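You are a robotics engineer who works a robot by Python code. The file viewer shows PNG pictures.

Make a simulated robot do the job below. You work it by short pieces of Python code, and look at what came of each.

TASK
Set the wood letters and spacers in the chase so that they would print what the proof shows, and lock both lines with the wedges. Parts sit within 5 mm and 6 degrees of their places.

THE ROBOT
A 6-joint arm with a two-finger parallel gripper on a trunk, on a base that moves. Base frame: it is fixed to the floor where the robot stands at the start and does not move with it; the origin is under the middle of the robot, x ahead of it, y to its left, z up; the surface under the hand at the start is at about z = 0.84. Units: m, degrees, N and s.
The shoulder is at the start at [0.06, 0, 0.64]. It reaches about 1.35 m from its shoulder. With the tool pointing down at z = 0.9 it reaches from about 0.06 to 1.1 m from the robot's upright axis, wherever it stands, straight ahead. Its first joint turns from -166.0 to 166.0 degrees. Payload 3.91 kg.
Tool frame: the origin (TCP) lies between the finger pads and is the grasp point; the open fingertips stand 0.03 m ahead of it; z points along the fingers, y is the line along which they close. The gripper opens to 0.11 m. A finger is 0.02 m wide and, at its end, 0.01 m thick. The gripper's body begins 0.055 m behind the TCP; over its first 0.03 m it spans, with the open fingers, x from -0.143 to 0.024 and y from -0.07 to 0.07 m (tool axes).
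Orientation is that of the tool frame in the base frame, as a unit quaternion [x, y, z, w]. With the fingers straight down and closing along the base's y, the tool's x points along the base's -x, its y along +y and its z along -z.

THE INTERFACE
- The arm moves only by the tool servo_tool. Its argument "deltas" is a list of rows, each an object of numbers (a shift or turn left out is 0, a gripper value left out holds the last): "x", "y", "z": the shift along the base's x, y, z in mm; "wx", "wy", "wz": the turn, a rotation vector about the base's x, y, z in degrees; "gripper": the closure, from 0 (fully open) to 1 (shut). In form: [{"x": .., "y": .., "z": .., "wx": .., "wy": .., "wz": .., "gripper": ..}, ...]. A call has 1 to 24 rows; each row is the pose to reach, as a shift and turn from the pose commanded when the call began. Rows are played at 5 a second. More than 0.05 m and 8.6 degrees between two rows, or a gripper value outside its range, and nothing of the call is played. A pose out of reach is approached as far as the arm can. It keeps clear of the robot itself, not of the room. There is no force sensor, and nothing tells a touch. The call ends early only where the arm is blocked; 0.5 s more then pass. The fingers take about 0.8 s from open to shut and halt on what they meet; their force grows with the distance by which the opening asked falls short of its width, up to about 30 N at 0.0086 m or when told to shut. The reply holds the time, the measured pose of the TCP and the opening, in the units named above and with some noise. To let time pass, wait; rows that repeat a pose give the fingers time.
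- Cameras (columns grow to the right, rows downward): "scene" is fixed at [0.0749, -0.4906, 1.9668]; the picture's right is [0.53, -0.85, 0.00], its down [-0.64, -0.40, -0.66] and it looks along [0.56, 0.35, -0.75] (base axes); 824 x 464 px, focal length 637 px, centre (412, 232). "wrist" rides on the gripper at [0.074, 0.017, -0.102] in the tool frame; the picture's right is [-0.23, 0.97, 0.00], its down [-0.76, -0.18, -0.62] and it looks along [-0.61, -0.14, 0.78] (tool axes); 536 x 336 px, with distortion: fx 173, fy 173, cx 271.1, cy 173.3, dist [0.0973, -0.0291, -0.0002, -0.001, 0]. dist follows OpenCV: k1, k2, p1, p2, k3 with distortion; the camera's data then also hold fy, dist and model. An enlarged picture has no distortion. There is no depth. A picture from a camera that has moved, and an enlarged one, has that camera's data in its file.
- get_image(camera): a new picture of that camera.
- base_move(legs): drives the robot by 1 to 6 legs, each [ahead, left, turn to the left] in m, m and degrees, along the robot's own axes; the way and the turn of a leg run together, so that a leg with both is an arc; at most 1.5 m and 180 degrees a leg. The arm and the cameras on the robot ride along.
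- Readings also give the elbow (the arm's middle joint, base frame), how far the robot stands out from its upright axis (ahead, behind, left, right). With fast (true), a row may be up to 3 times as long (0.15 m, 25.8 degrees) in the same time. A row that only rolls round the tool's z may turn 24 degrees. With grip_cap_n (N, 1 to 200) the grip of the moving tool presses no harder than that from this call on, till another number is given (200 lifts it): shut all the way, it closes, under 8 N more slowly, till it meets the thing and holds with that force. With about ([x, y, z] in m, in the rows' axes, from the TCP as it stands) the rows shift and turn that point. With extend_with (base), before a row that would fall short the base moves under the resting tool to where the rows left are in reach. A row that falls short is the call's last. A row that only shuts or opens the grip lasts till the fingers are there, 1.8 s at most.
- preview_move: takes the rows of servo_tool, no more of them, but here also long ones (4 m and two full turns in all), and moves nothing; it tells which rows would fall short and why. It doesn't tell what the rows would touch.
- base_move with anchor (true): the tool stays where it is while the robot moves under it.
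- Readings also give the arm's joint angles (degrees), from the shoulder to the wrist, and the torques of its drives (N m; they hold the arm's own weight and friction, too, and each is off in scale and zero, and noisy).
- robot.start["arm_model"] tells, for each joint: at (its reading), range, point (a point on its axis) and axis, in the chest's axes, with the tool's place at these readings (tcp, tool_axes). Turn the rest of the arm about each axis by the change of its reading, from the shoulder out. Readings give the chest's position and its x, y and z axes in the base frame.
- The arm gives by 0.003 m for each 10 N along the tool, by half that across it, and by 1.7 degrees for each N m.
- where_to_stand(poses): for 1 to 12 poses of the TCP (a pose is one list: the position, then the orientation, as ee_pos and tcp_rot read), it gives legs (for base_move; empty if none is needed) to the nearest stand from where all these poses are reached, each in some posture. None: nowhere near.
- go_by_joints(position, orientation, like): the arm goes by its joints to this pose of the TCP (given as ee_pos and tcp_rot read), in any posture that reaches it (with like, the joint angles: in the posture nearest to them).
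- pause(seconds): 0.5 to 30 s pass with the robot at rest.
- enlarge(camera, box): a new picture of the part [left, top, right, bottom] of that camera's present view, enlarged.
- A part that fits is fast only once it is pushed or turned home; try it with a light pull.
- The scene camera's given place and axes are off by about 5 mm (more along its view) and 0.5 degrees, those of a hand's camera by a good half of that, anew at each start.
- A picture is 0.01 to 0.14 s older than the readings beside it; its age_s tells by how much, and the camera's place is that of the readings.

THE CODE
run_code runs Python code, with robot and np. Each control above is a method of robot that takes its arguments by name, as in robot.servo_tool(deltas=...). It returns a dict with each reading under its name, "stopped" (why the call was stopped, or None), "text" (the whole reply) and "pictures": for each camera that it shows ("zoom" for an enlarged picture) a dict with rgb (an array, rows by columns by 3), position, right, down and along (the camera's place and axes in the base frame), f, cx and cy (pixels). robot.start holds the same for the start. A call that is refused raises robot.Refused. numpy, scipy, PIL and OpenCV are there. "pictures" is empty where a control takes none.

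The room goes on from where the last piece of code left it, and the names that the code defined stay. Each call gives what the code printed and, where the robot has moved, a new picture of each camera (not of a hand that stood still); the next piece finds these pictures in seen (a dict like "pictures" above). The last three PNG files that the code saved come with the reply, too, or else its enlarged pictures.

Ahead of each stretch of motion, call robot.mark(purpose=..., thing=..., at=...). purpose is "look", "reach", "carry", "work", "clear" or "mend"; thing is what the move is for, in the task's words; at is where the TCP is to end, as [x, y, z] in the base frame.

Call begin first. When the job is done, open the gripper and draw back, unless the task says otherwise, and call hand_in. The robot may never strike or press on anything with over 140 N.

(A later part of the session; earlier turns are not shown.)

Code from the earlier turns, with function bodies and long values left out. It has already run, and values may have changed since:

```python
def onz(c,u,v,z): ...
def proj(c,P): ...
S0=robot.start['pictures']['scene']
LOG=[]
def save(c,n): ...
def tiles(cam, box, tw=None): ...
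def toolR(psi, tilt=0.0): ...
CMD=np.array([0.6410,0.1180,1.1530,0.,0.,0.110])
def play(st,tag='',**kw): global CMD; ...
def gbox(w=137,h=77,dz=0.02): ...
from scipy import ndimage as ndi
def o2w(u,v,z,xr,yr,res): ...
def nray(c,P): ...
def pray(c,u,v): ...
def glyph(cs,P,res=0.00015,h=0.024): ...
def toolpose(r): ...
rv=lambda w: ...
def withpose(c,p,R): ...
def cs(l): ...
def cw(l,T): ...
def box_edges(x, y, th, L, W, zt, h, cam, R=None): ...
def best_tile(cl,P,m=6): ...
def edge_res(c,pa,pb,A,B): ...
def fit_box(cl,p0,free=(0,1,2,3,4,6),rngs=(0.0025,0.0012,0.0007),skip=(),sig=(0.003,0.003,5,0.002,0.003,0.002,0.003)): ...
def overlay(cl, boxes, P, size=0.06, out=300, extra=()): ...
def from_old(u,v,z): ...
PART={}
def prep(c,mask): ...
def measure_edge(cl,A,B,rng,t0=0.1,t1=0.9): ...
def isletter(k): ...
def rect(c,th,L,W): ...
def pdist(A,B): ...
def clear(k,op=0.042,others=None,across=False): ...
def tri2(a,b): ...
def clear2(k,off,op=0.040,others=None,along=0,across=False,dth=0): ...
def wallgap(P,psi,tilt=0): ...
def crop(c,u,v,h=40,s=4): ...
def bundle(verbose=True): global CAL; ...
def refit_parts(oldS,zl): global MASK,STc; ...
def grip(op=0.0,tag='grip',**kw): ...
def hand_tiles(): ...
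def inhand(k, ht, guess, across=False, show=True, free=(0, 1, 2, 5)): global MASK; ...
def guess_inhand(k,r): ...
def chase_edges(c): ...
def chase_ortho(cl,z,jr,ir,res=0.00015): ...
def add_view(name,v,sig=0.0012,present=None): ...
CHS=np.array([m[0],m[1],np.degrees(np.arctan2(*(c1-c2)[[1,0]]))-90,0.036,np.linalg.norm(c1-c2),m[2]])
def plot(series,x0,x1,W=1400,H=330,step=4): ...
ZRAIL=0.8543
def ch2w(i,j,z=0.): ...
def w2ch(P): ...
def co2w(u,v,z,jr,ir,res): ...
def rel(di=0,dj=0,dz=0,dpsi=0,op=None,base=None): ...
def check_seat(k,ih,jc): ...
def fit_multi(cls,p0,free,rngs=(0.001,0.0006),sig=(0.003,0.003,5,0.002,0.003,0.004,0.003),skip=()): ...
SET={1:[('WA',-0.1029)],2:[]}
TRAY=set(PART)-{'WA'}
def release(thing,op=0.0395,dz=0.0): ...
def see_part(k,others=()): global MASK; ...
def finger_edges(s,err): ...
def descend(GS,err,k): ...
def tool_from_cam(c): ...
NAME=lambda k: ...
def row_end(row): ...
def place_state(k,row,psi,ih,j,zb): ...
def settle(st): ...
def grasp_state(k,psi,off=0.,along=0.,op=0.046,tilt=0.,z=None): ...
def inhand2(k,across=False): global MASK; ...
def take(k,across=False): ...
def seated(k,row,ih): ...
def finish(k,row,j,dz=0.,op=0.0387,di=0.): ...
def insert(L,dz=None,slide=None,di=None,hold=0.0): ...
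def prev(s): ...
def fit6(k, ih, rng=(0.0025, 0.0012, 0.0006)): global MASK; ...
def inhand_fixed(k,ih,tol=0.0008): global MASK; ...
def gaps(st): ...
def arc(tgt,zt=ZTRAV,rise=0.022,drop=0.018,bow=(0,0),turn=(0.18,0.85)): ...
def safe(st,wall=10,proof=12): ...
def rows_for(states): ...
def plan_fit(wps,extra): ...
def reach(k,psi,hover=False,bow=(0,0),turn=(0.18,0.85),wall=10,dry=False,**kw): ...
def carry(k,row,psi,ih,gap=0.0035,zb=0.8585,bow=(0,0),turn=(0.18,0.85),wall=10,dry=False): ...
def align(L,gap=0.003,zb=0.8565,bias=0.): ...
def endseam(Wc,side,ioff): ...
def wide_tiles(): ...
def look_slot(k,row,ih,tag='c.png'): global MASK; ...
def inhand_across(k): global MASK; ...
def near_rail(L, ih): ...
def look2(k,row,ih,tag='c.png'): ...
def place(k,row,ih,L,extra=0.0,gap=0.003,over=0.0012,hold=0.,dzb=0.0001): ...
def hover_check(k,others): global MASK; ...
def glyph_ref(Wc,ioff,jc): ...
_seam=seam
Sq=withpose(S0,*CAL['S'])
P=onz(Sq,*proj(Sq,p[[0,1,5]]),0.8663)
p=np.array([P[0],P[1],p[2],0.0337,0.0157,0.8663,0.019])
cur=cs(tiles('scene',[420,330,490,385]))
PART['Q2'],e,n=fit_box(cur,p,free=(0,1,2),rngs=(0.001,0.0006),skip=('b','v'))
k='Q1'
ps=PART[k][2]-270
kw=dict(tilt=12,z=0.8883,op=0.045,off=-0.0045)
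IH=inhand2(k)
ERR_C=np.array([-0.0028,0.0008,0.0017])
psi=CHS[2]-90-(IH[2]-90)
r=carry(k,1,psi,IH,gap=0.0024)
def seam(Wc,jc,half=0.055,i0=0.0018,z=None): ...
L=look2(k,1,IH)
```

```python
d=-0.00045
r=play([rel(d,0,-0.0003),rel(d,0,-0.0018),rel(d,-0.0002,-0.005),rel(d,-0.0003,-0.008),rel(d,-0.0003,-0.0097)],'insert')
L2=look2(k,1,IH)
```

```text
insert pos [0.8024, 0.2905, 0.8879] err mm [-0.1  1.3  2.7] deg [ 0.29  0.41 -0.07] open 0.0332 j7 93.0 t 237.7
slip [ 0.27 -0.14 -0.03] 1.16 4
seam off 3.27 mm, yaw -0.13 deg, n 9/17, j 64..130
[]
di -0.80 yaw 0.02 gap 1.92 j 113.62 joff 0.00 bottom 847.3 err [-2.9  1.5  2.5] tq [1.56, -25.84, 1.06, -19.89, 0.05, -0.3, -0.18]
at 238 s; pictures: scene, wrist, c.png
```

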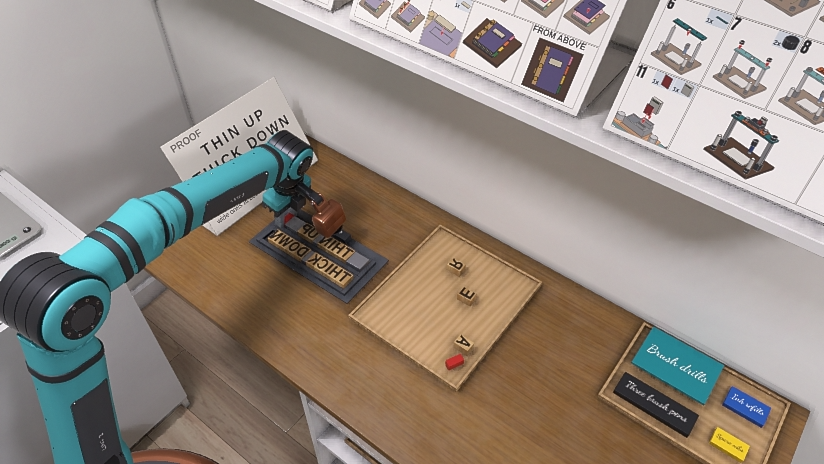

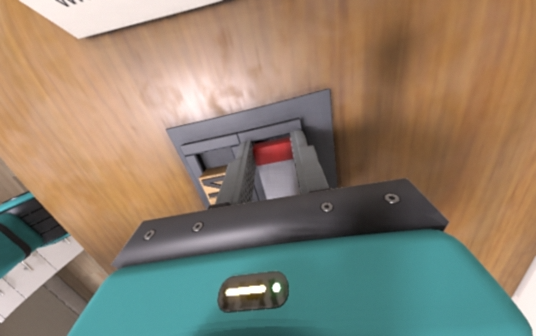

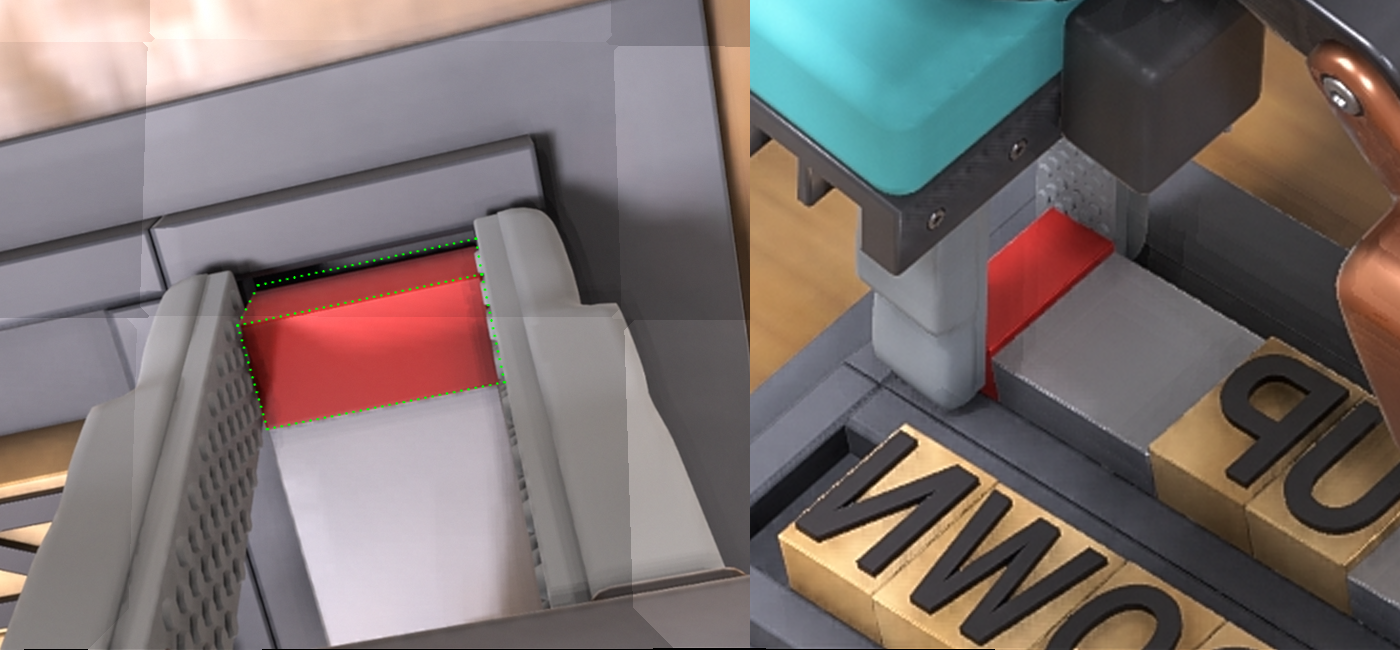

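```python
robot.mark(purpose='work',thing='wedge',at=[float(x) for x in CMD[:3]+ERR_C-[0,0,0.001]])
SEAT=CMD.copy()
r=play([rel(-0.0004,0,-0.0015),rel(-0.0004,0,-0.0035),rel(-0.0004,0,-0.005)],'press')
L3=look2(k,1,IH)
```

```text
press pos [0.8022, 0.2905, 0.8878] err mm [0.1 1.3 7.6] deg [ 0.11  0.09 -0.1 ] open 0.0332 j7 92.9 t 238.5
slip [ 0.26 -0.14  0.06] 1.11 4
seam off 2.57 mm, yaw -0.24 deg, n 9/17, j 64..130
[]
di -0.76 yaw 0.07 gap 1.53 j 113.23 joff 0.00 bottom 847.3 err [-2.7  1.1  7.6] tq [0.97, -20.19, 0.89, -12.87, -0.24, 0.12, -0.22]
at 238 s; pictures: scene, wrist, c.png
```

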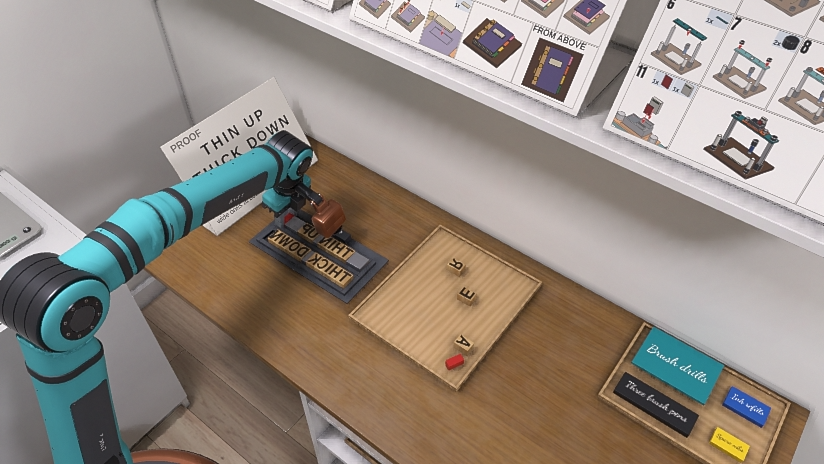

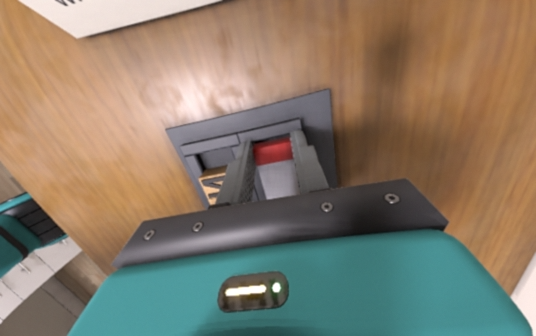

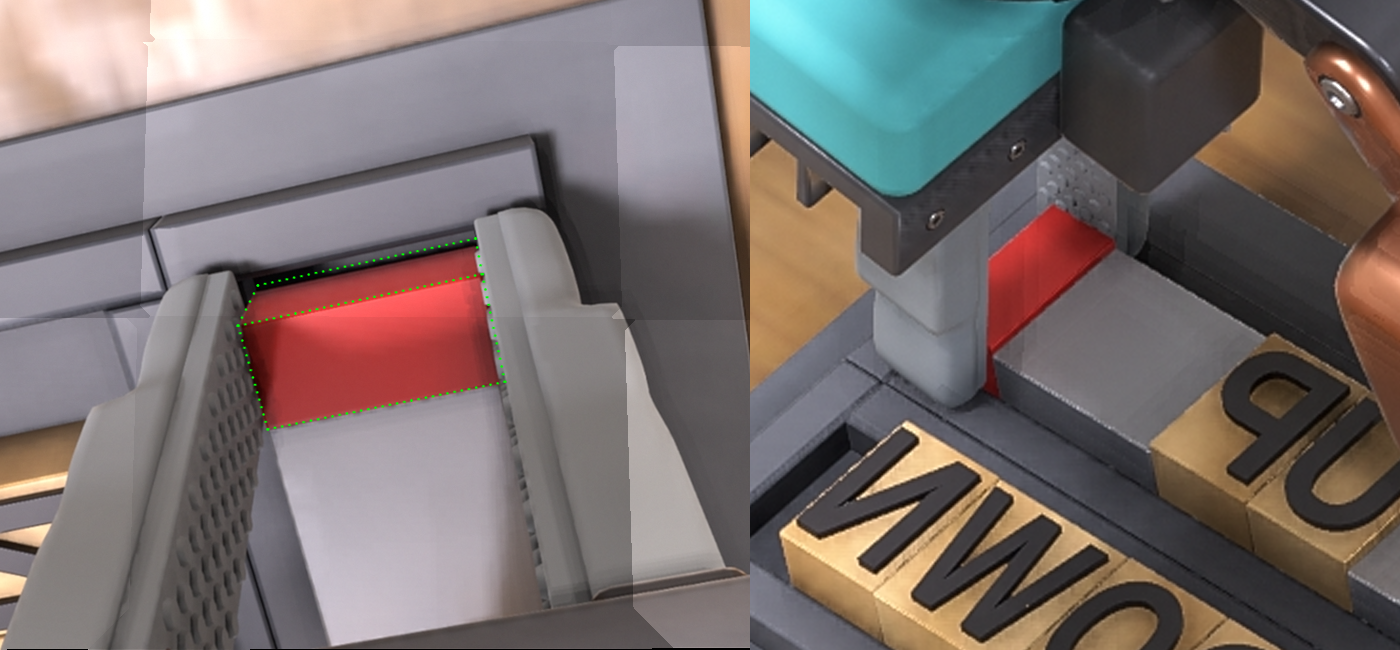

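```python
r=play([rel(-0.0004,0,0,base=SEAT),rel(-0.0004,0,0.0028,base=SEAT)],'pull')
L3=look2(k,1,IH)
```

```text
pull pos [0.8011, 0.29, 0.8886] err mm [-1.   0.8  0.6] deg [ 0.19  0.17 -0.09] open 0.0332 j7 92.9 t 239.3
slip [ 0.27 -0.18 -0.03] 1.08 4
seam off 2.43 mm, yaw -0.18 deg, n 9/17, j 64..130
[]
di -0.01 yaw 0.04 gap 2.07 j 113.77 joff 0.00 bottom 848.1 err [-3.3  1.6  0.5] tq [0.87, -26.78, 0.95, -21.13, 0.23, -0.1, -0.23]
at 239 s; pictures: scene, wrist, c.png
```

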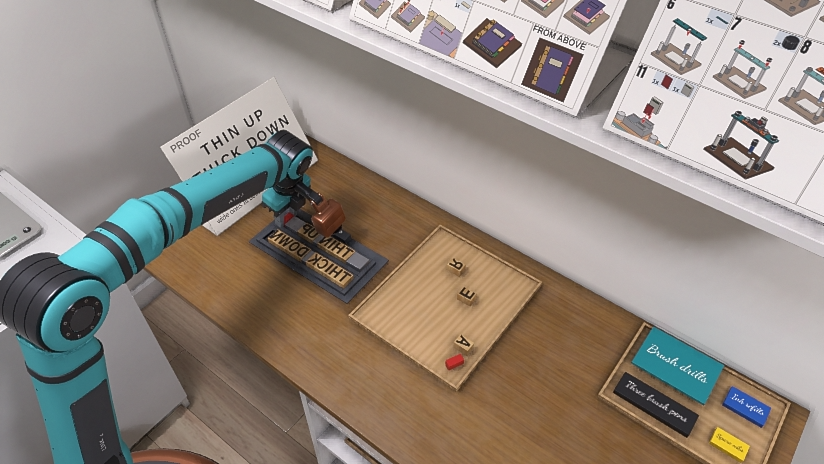

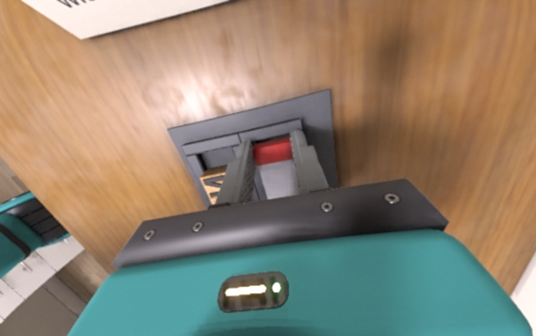

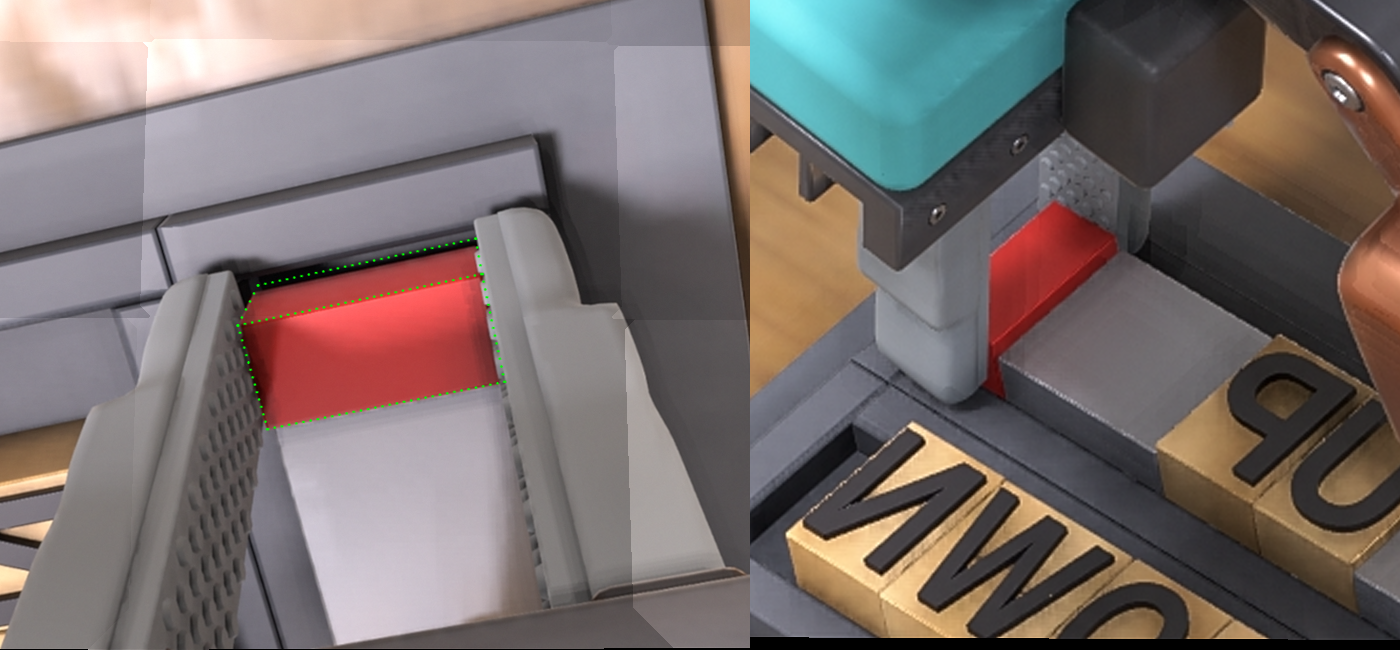

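```python
r=play([rel(-0.0004,0,-0.001,base=SEAT),rel(-0.0004,0,-0.005,base=SEAT),rel(-0.0004,0,-0.009,base=SEAT),rel(-0.0004,0,-0.011,base=SEAT)],'press',grip_cap_n=30)
L3=look2(k,1,IH)
```

```text
press pos [0.8, 0.2899, 0.8882] err mm [-2.1  0.7 14. ] deg [ 0.03  0.03 -0.27] open 0.0331 j7 93.0 t 240.3
slip [ 0.32 -0.12  0.27] 1.26 4
seam off 2.25 mm, yaw -0.28 deg, n 9/17, j 64..130
[]
di 0.05 yaw 0.05 gap 1.32 j 113.02 joff 0.00 bottom 846.7 err [-3.5  1.  12.9] tq [-0.27, -12.34, 0.77, -6.68, -0.52, -0.38, -0.26]
at 240 s; pictures: scene, wrist, c.png
```

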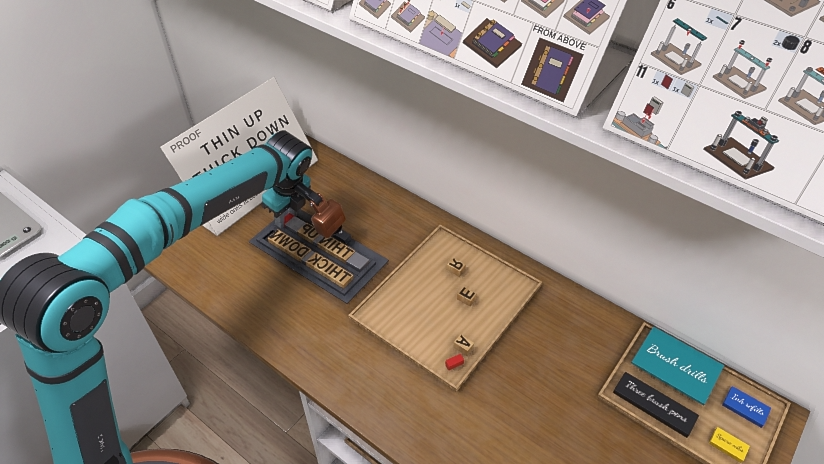

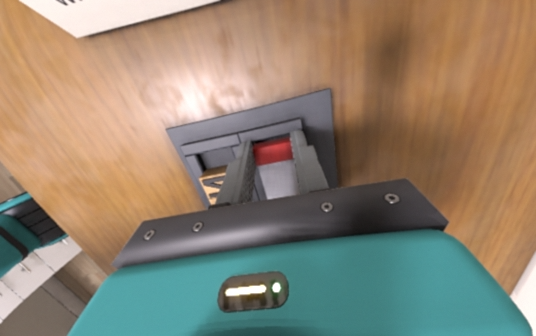

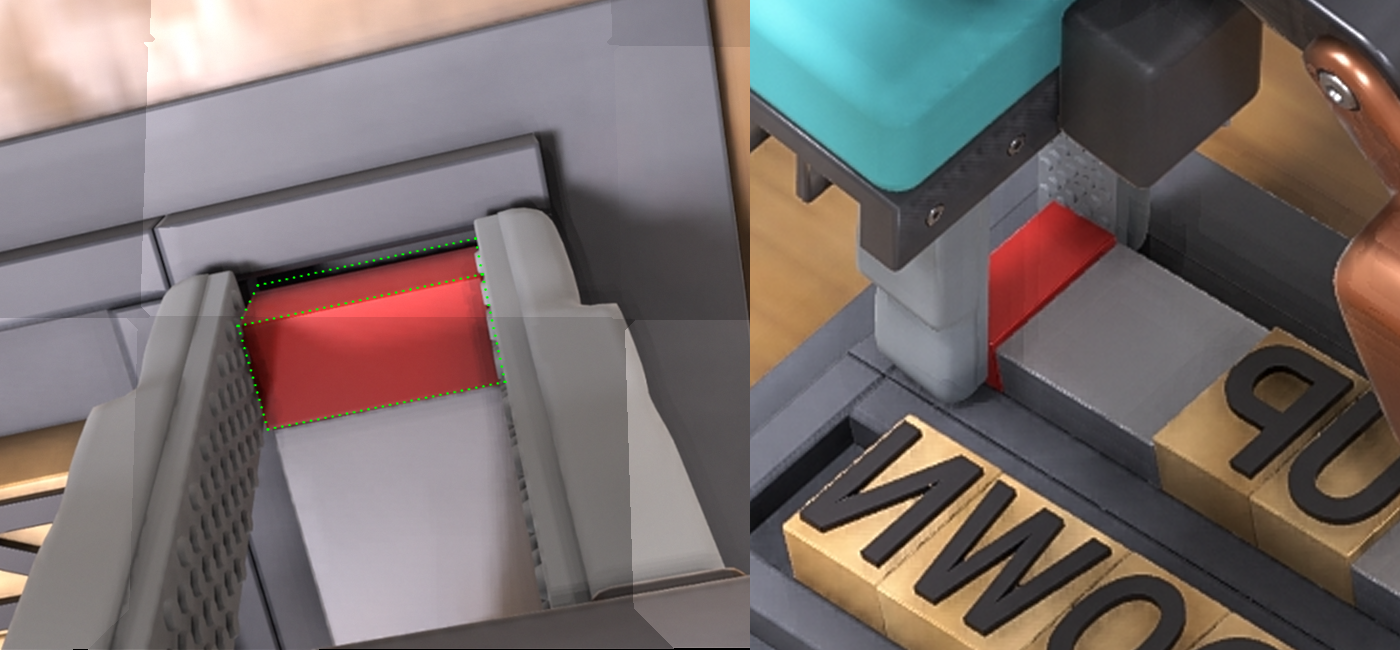

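```python
robot.mark(purpose='clear',thing='wedge',at=[float(x) for x in SEAT[:3]+ERR_C])
play([rel(-0.0004,0,-0.005,base=SEAT),rel(-0.0004,0,0.0003,base=SEAT),rel(-0.0004,0,0.0003,base=SEAT,op=0.040)],'release Q1');SET[1].append(('Q1',0.1135))
k='Q2';ps=PART[k][2]+90;kw=dict(off=-0.007,along=-0.0015,op=0.043,z=0.8880)
print(clear2(k,-0.007,0.043,TRAY,-0.0015),reach(k,ps,hover=True,dry=True,**kw))
GS=reach(k,ps,hover=True,**kw)
err=hover_check(k,['A'])
```

```text
release Q1 pos [0.8016, 0.2908, 0.8873] err mm [-0.5  1.6  1.8] deg [ 0.2   0.19 -0.25] open 0.0398 j7 92.9 t 241.2
[(3.5, 'A'), (51.1, 'A')] ({'wall': 122, 'proof': 109, 'lowest': np.float64(0.922)}, 24, {})
gaps {'wall': 122, 'proof': 109, 'lowest': np.float64(0.922)} rows 24
hover Q2 pos [0.6695, -0.2387, 0.9046] err mm [-1.9  0.1  1.1] deg [ 0.04  0.16 -0.02] open 0.0431 j7 -98.1 t 247.1
seen Q2 [-0.91 -1.46  0.21] 0.15 2 -> hand error [-1.29  1.13  0.52]
at 247 s; pictures: scene, wrist, a.png
```

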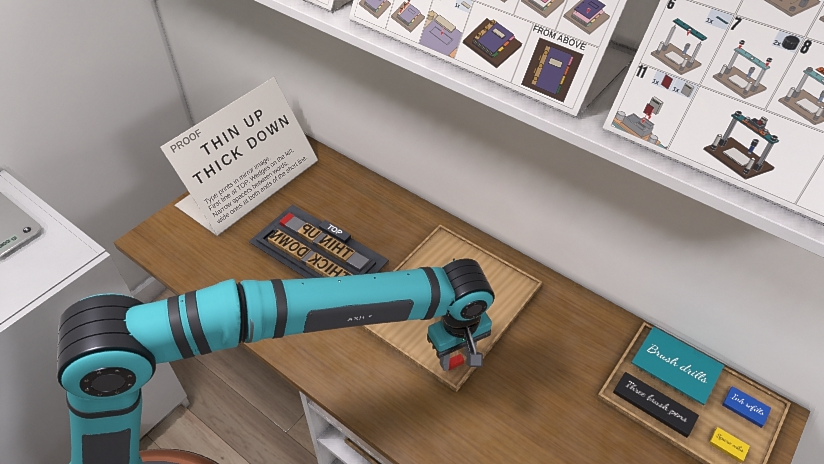

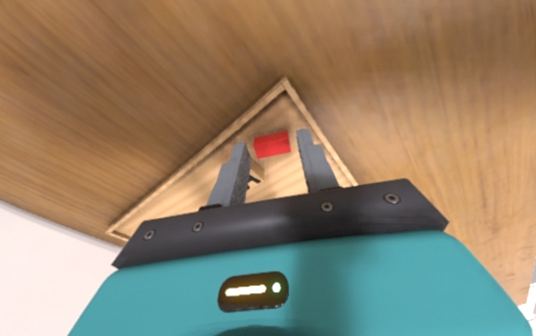

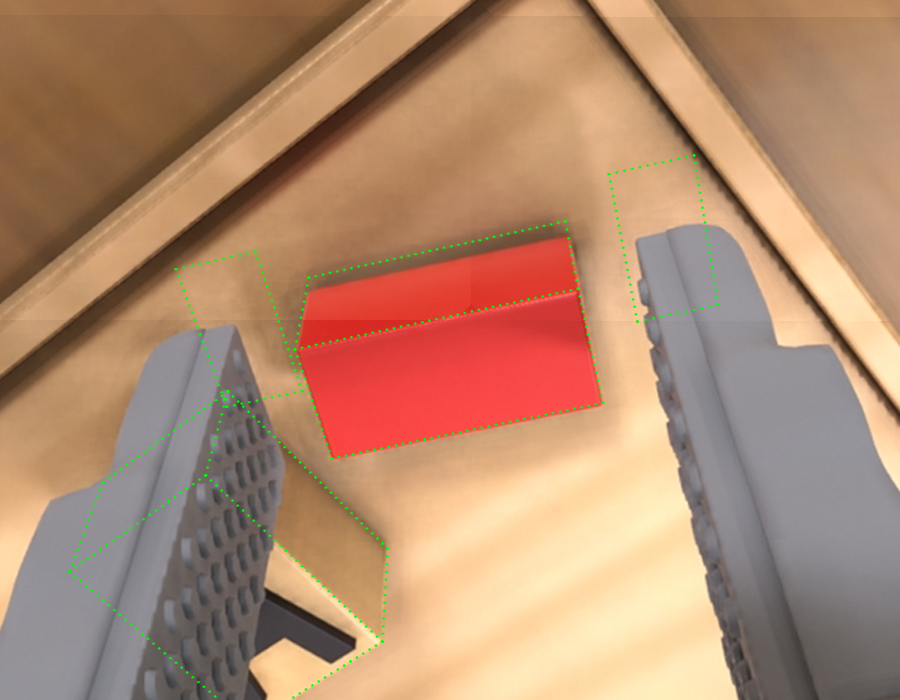

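```python
r=descend(GS,err,k);print(r['joint torques'])
r=grip(0,'grip '+k,grip_cap_n=30);TRAY.discard(k);print(r['joint torques']);IH=inhand2(k)
assert abs(IH[2]-90)<2 and 0.0315<r['opening']<0.0345
ERR_C=np.array([-0.0031,0.001,0.0016])
psi=CHS[2]-90-(IH[2]-90)
r=carry(k,2,psi,IH,gap=0.0024)
L=look2(k,2,IH)
save(chase_ortho(L['Wc'],ZRAIL,(0.06,0.16),(-0.065,0.02),0.0001),'a.png')
```

```text
down Q2 pos [0.6719, -0.2381, 0.8886] err mm [0.7 1.2 2.1] deg [ 0.04  0.16 -0.02] open 0.0431 j7 -98.0 t 248.3
[-0.1, -29.69, 0.97, -20.66, 0.19, -0.16, -0.17]
grip Q2 pos [0.6709, -0.2384, 0.8883] err mm [-0.3  0.9  1.8] deg [ 0.14  0.21 -0.02] open 0.033 j7 -98.0 t 248.8
[-0.03, -29.13, 1.21, -21.32, 0.16, 0.0, -0.18]
in hand Q2 [  6.64   0.1  -21.82] yaw 89.65 0.3 3 guess [  7.    0.1 -21.8] 90.0
gaps {'wall': 169, 'proof': 75, 'lowest': np.float64(0.95)} rows 24
over slot Q2 pos [0.7452, 0.3043, 0.8995] err mm [-1.7  1.3  1.8] deg [ 0.08 -0.08  0.2 ] open 0.033 j7 101.2 t 254.8
slip [ 0.46 -0.55  0.27] 0.87 4
seam: too few 2
[]
di -2.92 yaw 0.18 gap 3.19 j 114.99 joff 0.00 bottom 857.8 err [-0.2  1.5  1. ] tq [0.7, -22.69, 0.93, -21.22, -0.02, -0.09, -0.2]
at 255 s; pictures: scene, wrist, b.png, c.png, a.png
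```

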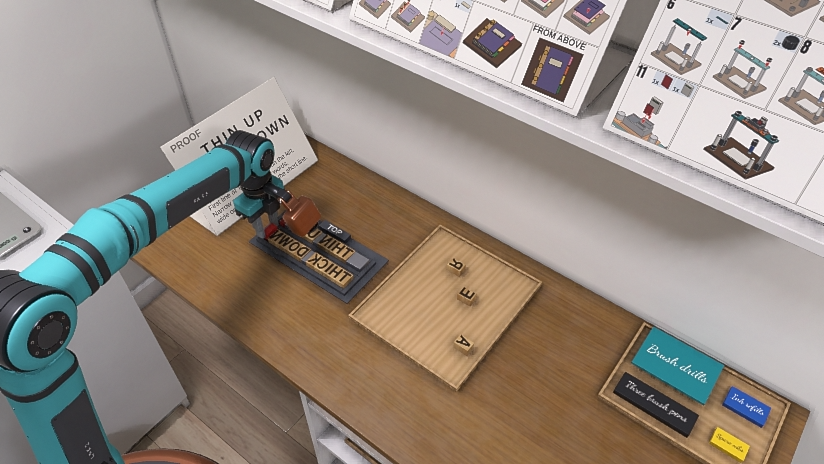

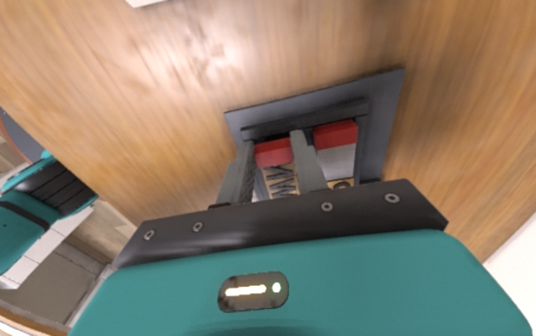

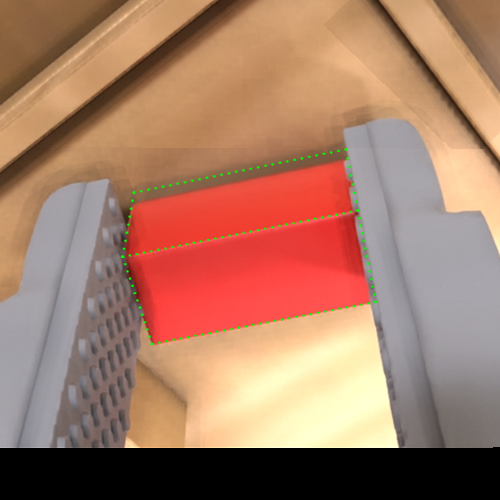

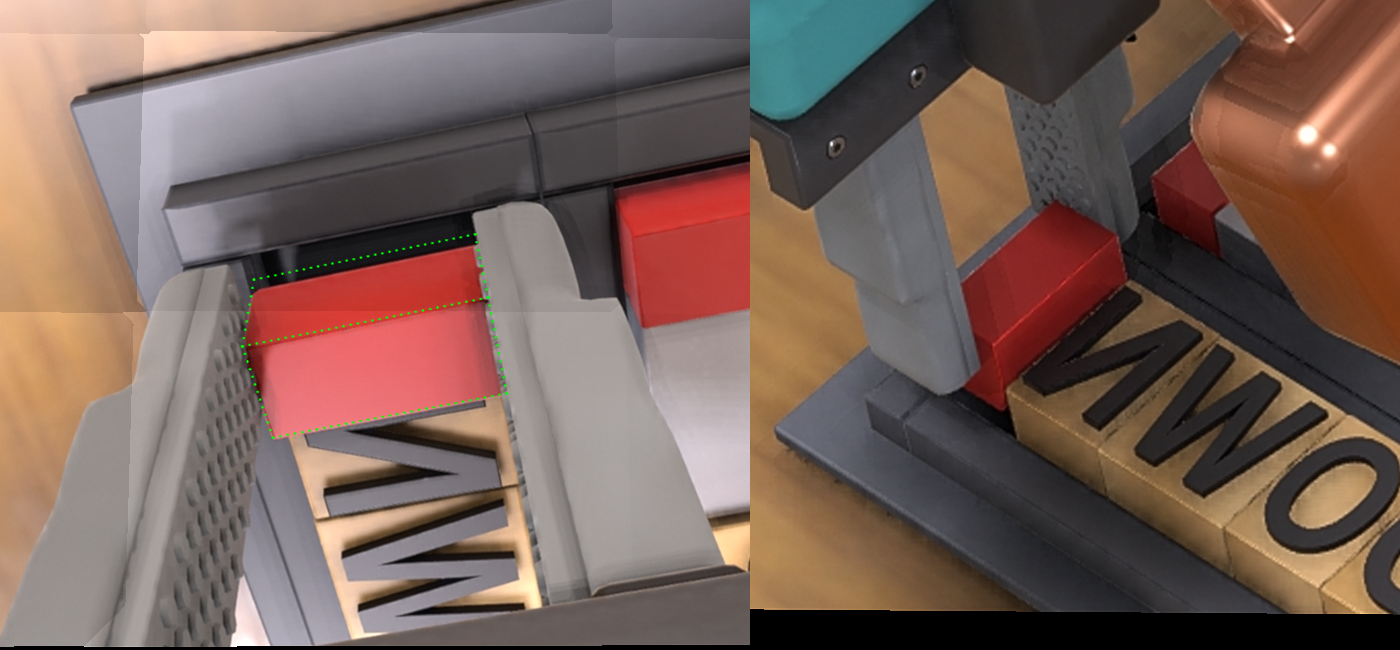

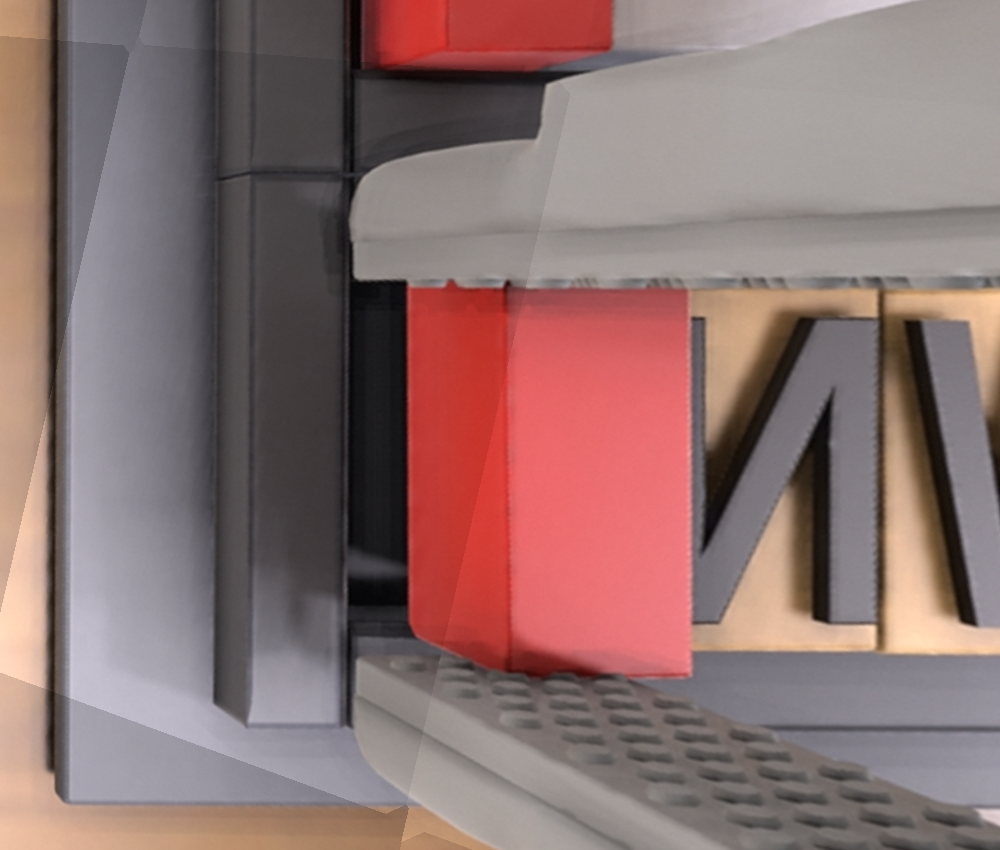

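```python
def seam(Wc,jc,half=0.055,i0=0.002,z=None):
    res=0.0001;im=chase_ortho(Wc,ZRAIL,(0.1265,0.1335),(-0.003,0.007),res).astype(float).mean(-1);pr=ndi.gaussian_filter1d(im.mean(1),1.0)
    d=np.minimum(pr[:-16],pr[16:])-pr[8:-8];k_=np.argmax(d);o=0.007-(k_+8)*res;print('seam %.2f depth %.1f'%(o*1e3,d[k_]));return o,-0.15
L=look2(k,2,IH,None)
d=L['di']-0.0001;assert abs(d)<0.0007
r=play([rel(d,0,-0.001),rel(d,0,-0.003),rel(d,-0.0002,-0.0065),rel(d,-0.0003,-0.0095),rel(d,-0.0003,-0.011)],'insert')
L2=look2(k,2,IH)
```

```text
slip [ 0.46 -0.55  0.27] 0.87 4
seam 2.70 depth 16.0
[]
di -0.22 yaw 0.33 gap 3.19 j 114.99 joff 0.00 bottom 857.8 err [-2.9  1.7  1. ] tq [0.7, -22.69, 0.93, -21.22, -0.02, -0.09, -0.2]
insert pos [0.7454, 0.3029, 0.8889] err mm [-1.1  0.2  2.2] deg [ 0.08 -0.08 -0.2 ] open 0.033 j7 101.7 t 256.2
slip [ 0.44 -0.51  0.35] 0.91 4
seam 2.20 depth 4.6
[]
di 0.14 yaw -0.06 gap 2.14 j 113.94 joff 0.00 bottom 847.7 err [-2.9  1.   1.8] tq [-0.02, -22.59, 0.75, -21.27, -0.02, -0.05, -0.14]
at 256 s; pictures: scene, wrist, c.png
```

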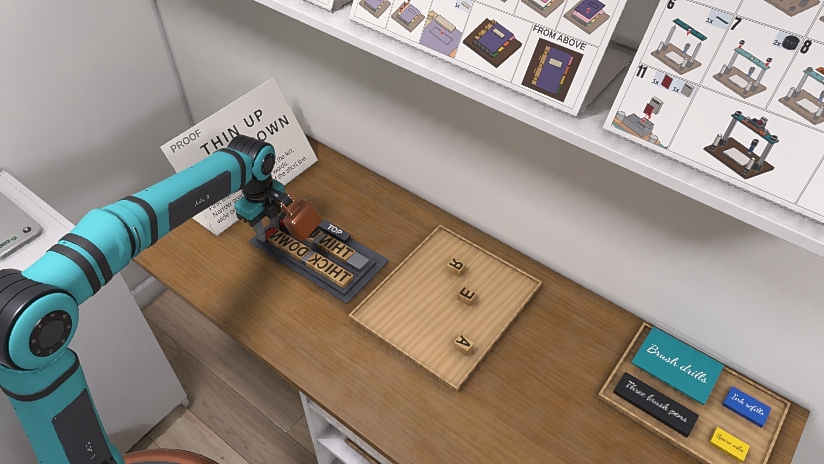

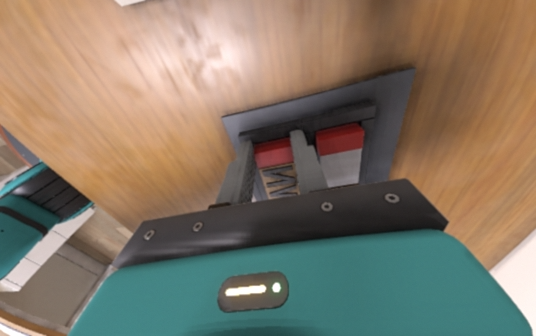

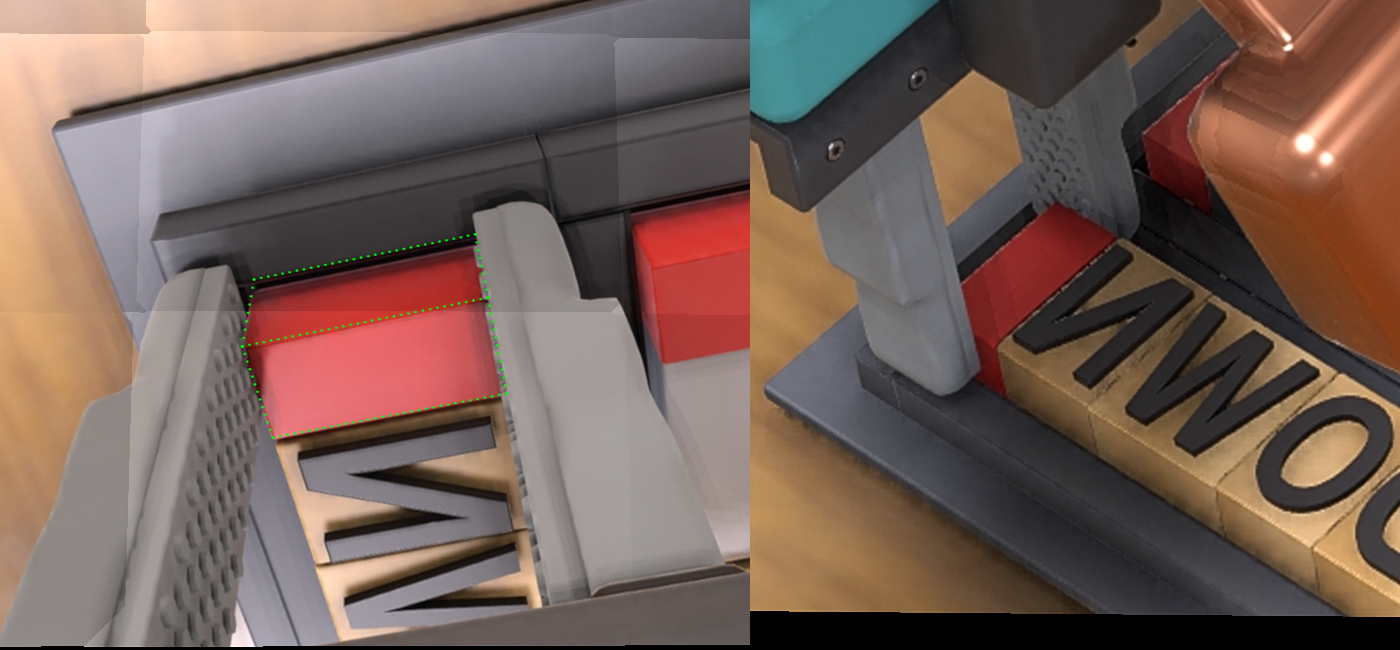

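```python
robot.mark(purpose='work',thing='wedge',at=[float(x) for x in CMD[:3]+ERR_C-[0,0,0.001]])
SEAT=rel(0,0.0002,-0.0005)
r=play([rel(0,0,-0.001,base=SEAT),rel(0,0,-0.005,base=SEAT),rel(0,0,-0.009,base=SEAT),rel(0,0,-0.0105,base=SEAT)],'press')
L3=look2(k,2,IH)
```

```text
press pos [0.7466, 0.3036, 0.8868] err mm [ 0.   0.7 11.1] deg [ 0.07 -0.25 -0.2 ] open 0.033 j7 101.8 t 257.1
slip [ 0.44 -0.7   0.36] 1.05 4
seam 3.20 depth 13.9
[]
di 0.39 yaw -0.04 gap 3.21 j 115.01 joff 0.00 bottom 846.9 err [-3.2  1.9 12. ] tq [4.68, -11.12, 0.83, -5.9, -0.8, 0.26, -0.19]
at 257 s; pictures: scene, wrist, c.png
```

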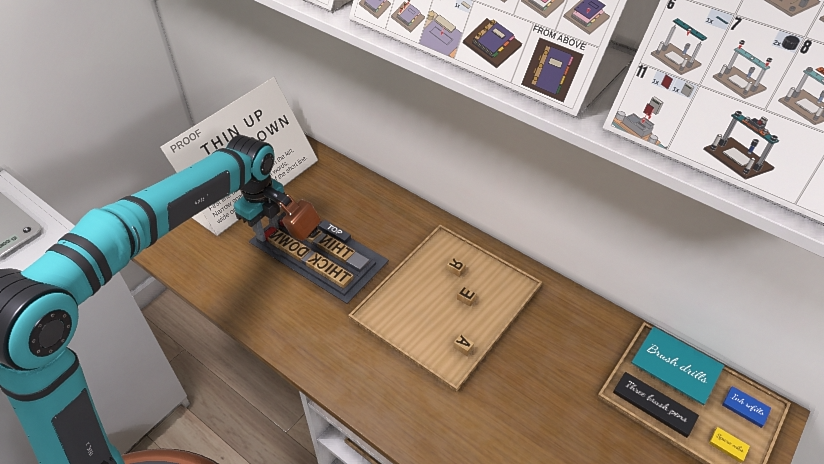

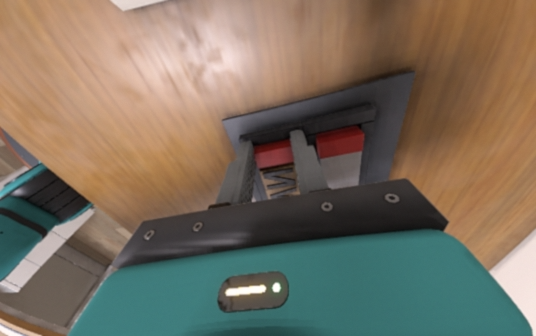

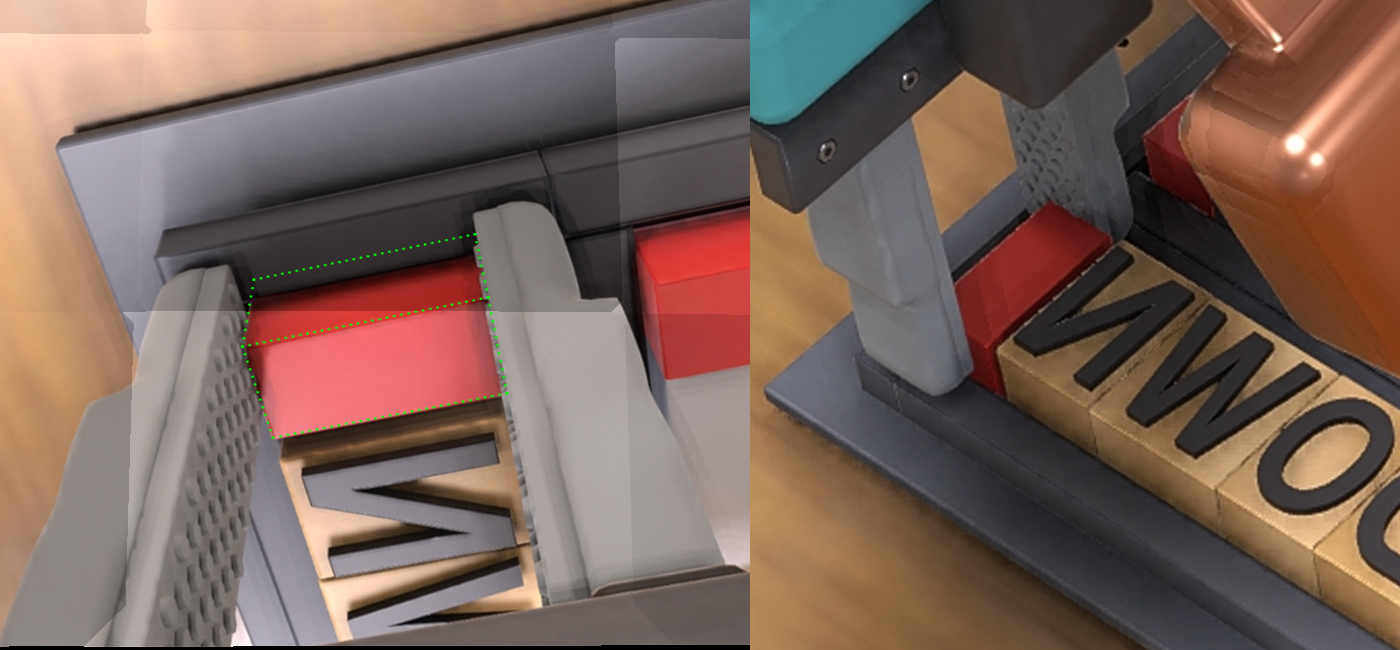

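```python
save(np.vstack([chase_ortho(L2['Wc'],ZRAIL,(0.07,0.15),(-0.06,0.06),0.00022).transpose(1,0,2),chase_ortho(L3['Wc'],ZRAIL,(0.07,0.15),(-0.06,0.06),0.00022).transpose(1,0,2)]),'a.png')
for l in LOG[-14:]: print(l['tag'],l['joint torques'],l['ee_pos'],l['cmd'][:3].round(4))
r=play([rel(0,0.001,-0.005,base=SEAT),rel(0,0.0015,0,base=SEAT),rel(0,0.0015,0.0042,base=SEAT)],'pull')
L4=look2(k,2,IH)
```

```text
grip Q1 [0.7, -38.46, 0.75, -21.78, 0.19, -0.25, -0.22] [0.9331, -0.1208, 0.8887] [ 0.9334 -0.1208  0.8861]
over slot Q1 [0.69, -25.78, 0.99, -20.9, 0.22, -0.24, -0.21] [0.8003, 0.2914, 0.8989] [0.8015 0.2905 0.8972]
align [0.91, -26.07, 0.93, -20.79, 0.17, -0.24, -0.22] [0.8014, 0.29, 0.8974] [0.803  0.2895 0.8949]
insert [1.56, -25.84, 1.06, -19.89, 0.05, -0.3, -0.18] [0.8024, 0.2905, 0.8879] [0.8025 0.2892 0.8852]
press [0.97, -20.19, 0.89, -12.87, -0.24, 0.12, -0.22] [0.8022, 0.2905, 0.8878] [0.8021 0.2892 0.8802]
pull [0.87, -26.78, 0.95, -21.13, 0.23, -0.1, -0.23] [0.8011, 0.29, 0.8886] [0.8021 0.2892 0.888 ]
press [-0.27, -12.34, 0.77, -6.68, -0.52, -0.38, -0.26] [0.8, 0.2899, 0.8882] [0.8021 0.2892 0.8742]
release Q1 [0.4, -25.79, 0.96, -19.91, 0.14, -0.19, -0.23] [0.8016, 0.2908, 0.8873] [0.8021 0.2892 0.8855]
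hover Q2 [0.15, -28.93, 0.77, -21.53, 0.15, 0.02, -0.15] [0.6695, -0.2387, 0.9046] [ 0.6714 -0.2388  0.9035]
down Q2 [-0.1, -29.69, 0.97, -20.66, 0.19, -0.16, -0.17] [0.6719, -0.2381, 0.8886] [ 0.6712 -0.2393  0.8865]
grip Q2 [-0.03, -29.13, 1.21, -21.32, 0.16, 0.0, -0.18] [0.6709, -0.2384, 0.8883] [ 0.6712 -0.2393  0.8865]
over slot Q2 [0.7, -22.69, 0.93, -21.22, -0.02, -0.09, -0.2] [0.7452, 0.3043, 0.8995] [0.7469 0.303  0.8977]
insert [-0.02, -22.59, 0.75, -21.27, -0.02, -0.05, -0.14] [0.7454, 0.3029, 0.8889] [0.7465 0.3027 0.8867]
press [4.68, -11.12, 0.83, -5.9, -0.8, 0.26, -0.19] [0.7466, 0.3036, 0.8868] [0.7466 0.3029 0.8757]
pull pos [0.7467, 0.3036, 0.8868] err mm [ 0.  -0.8 -3.6] deg [ 0.08 -0.08 -0.2 ] open 0.033 j7 101.9 t 258.0
slip [ 0.46 -0.32  0.61] 1.0 4
seam 3.50 depth 18.6
[]
di 0.50 yaw -0.08 gap 3.39 j 115.19 joff 0.00 bottom 846.2 err [-3.3  0.6 -3.4] tq [1.12, -27.09, 0.96, -26.15, -0.06, -0.34, -0.23]
at 258 s; pictures: scene, wrist, a.png, c.png
```

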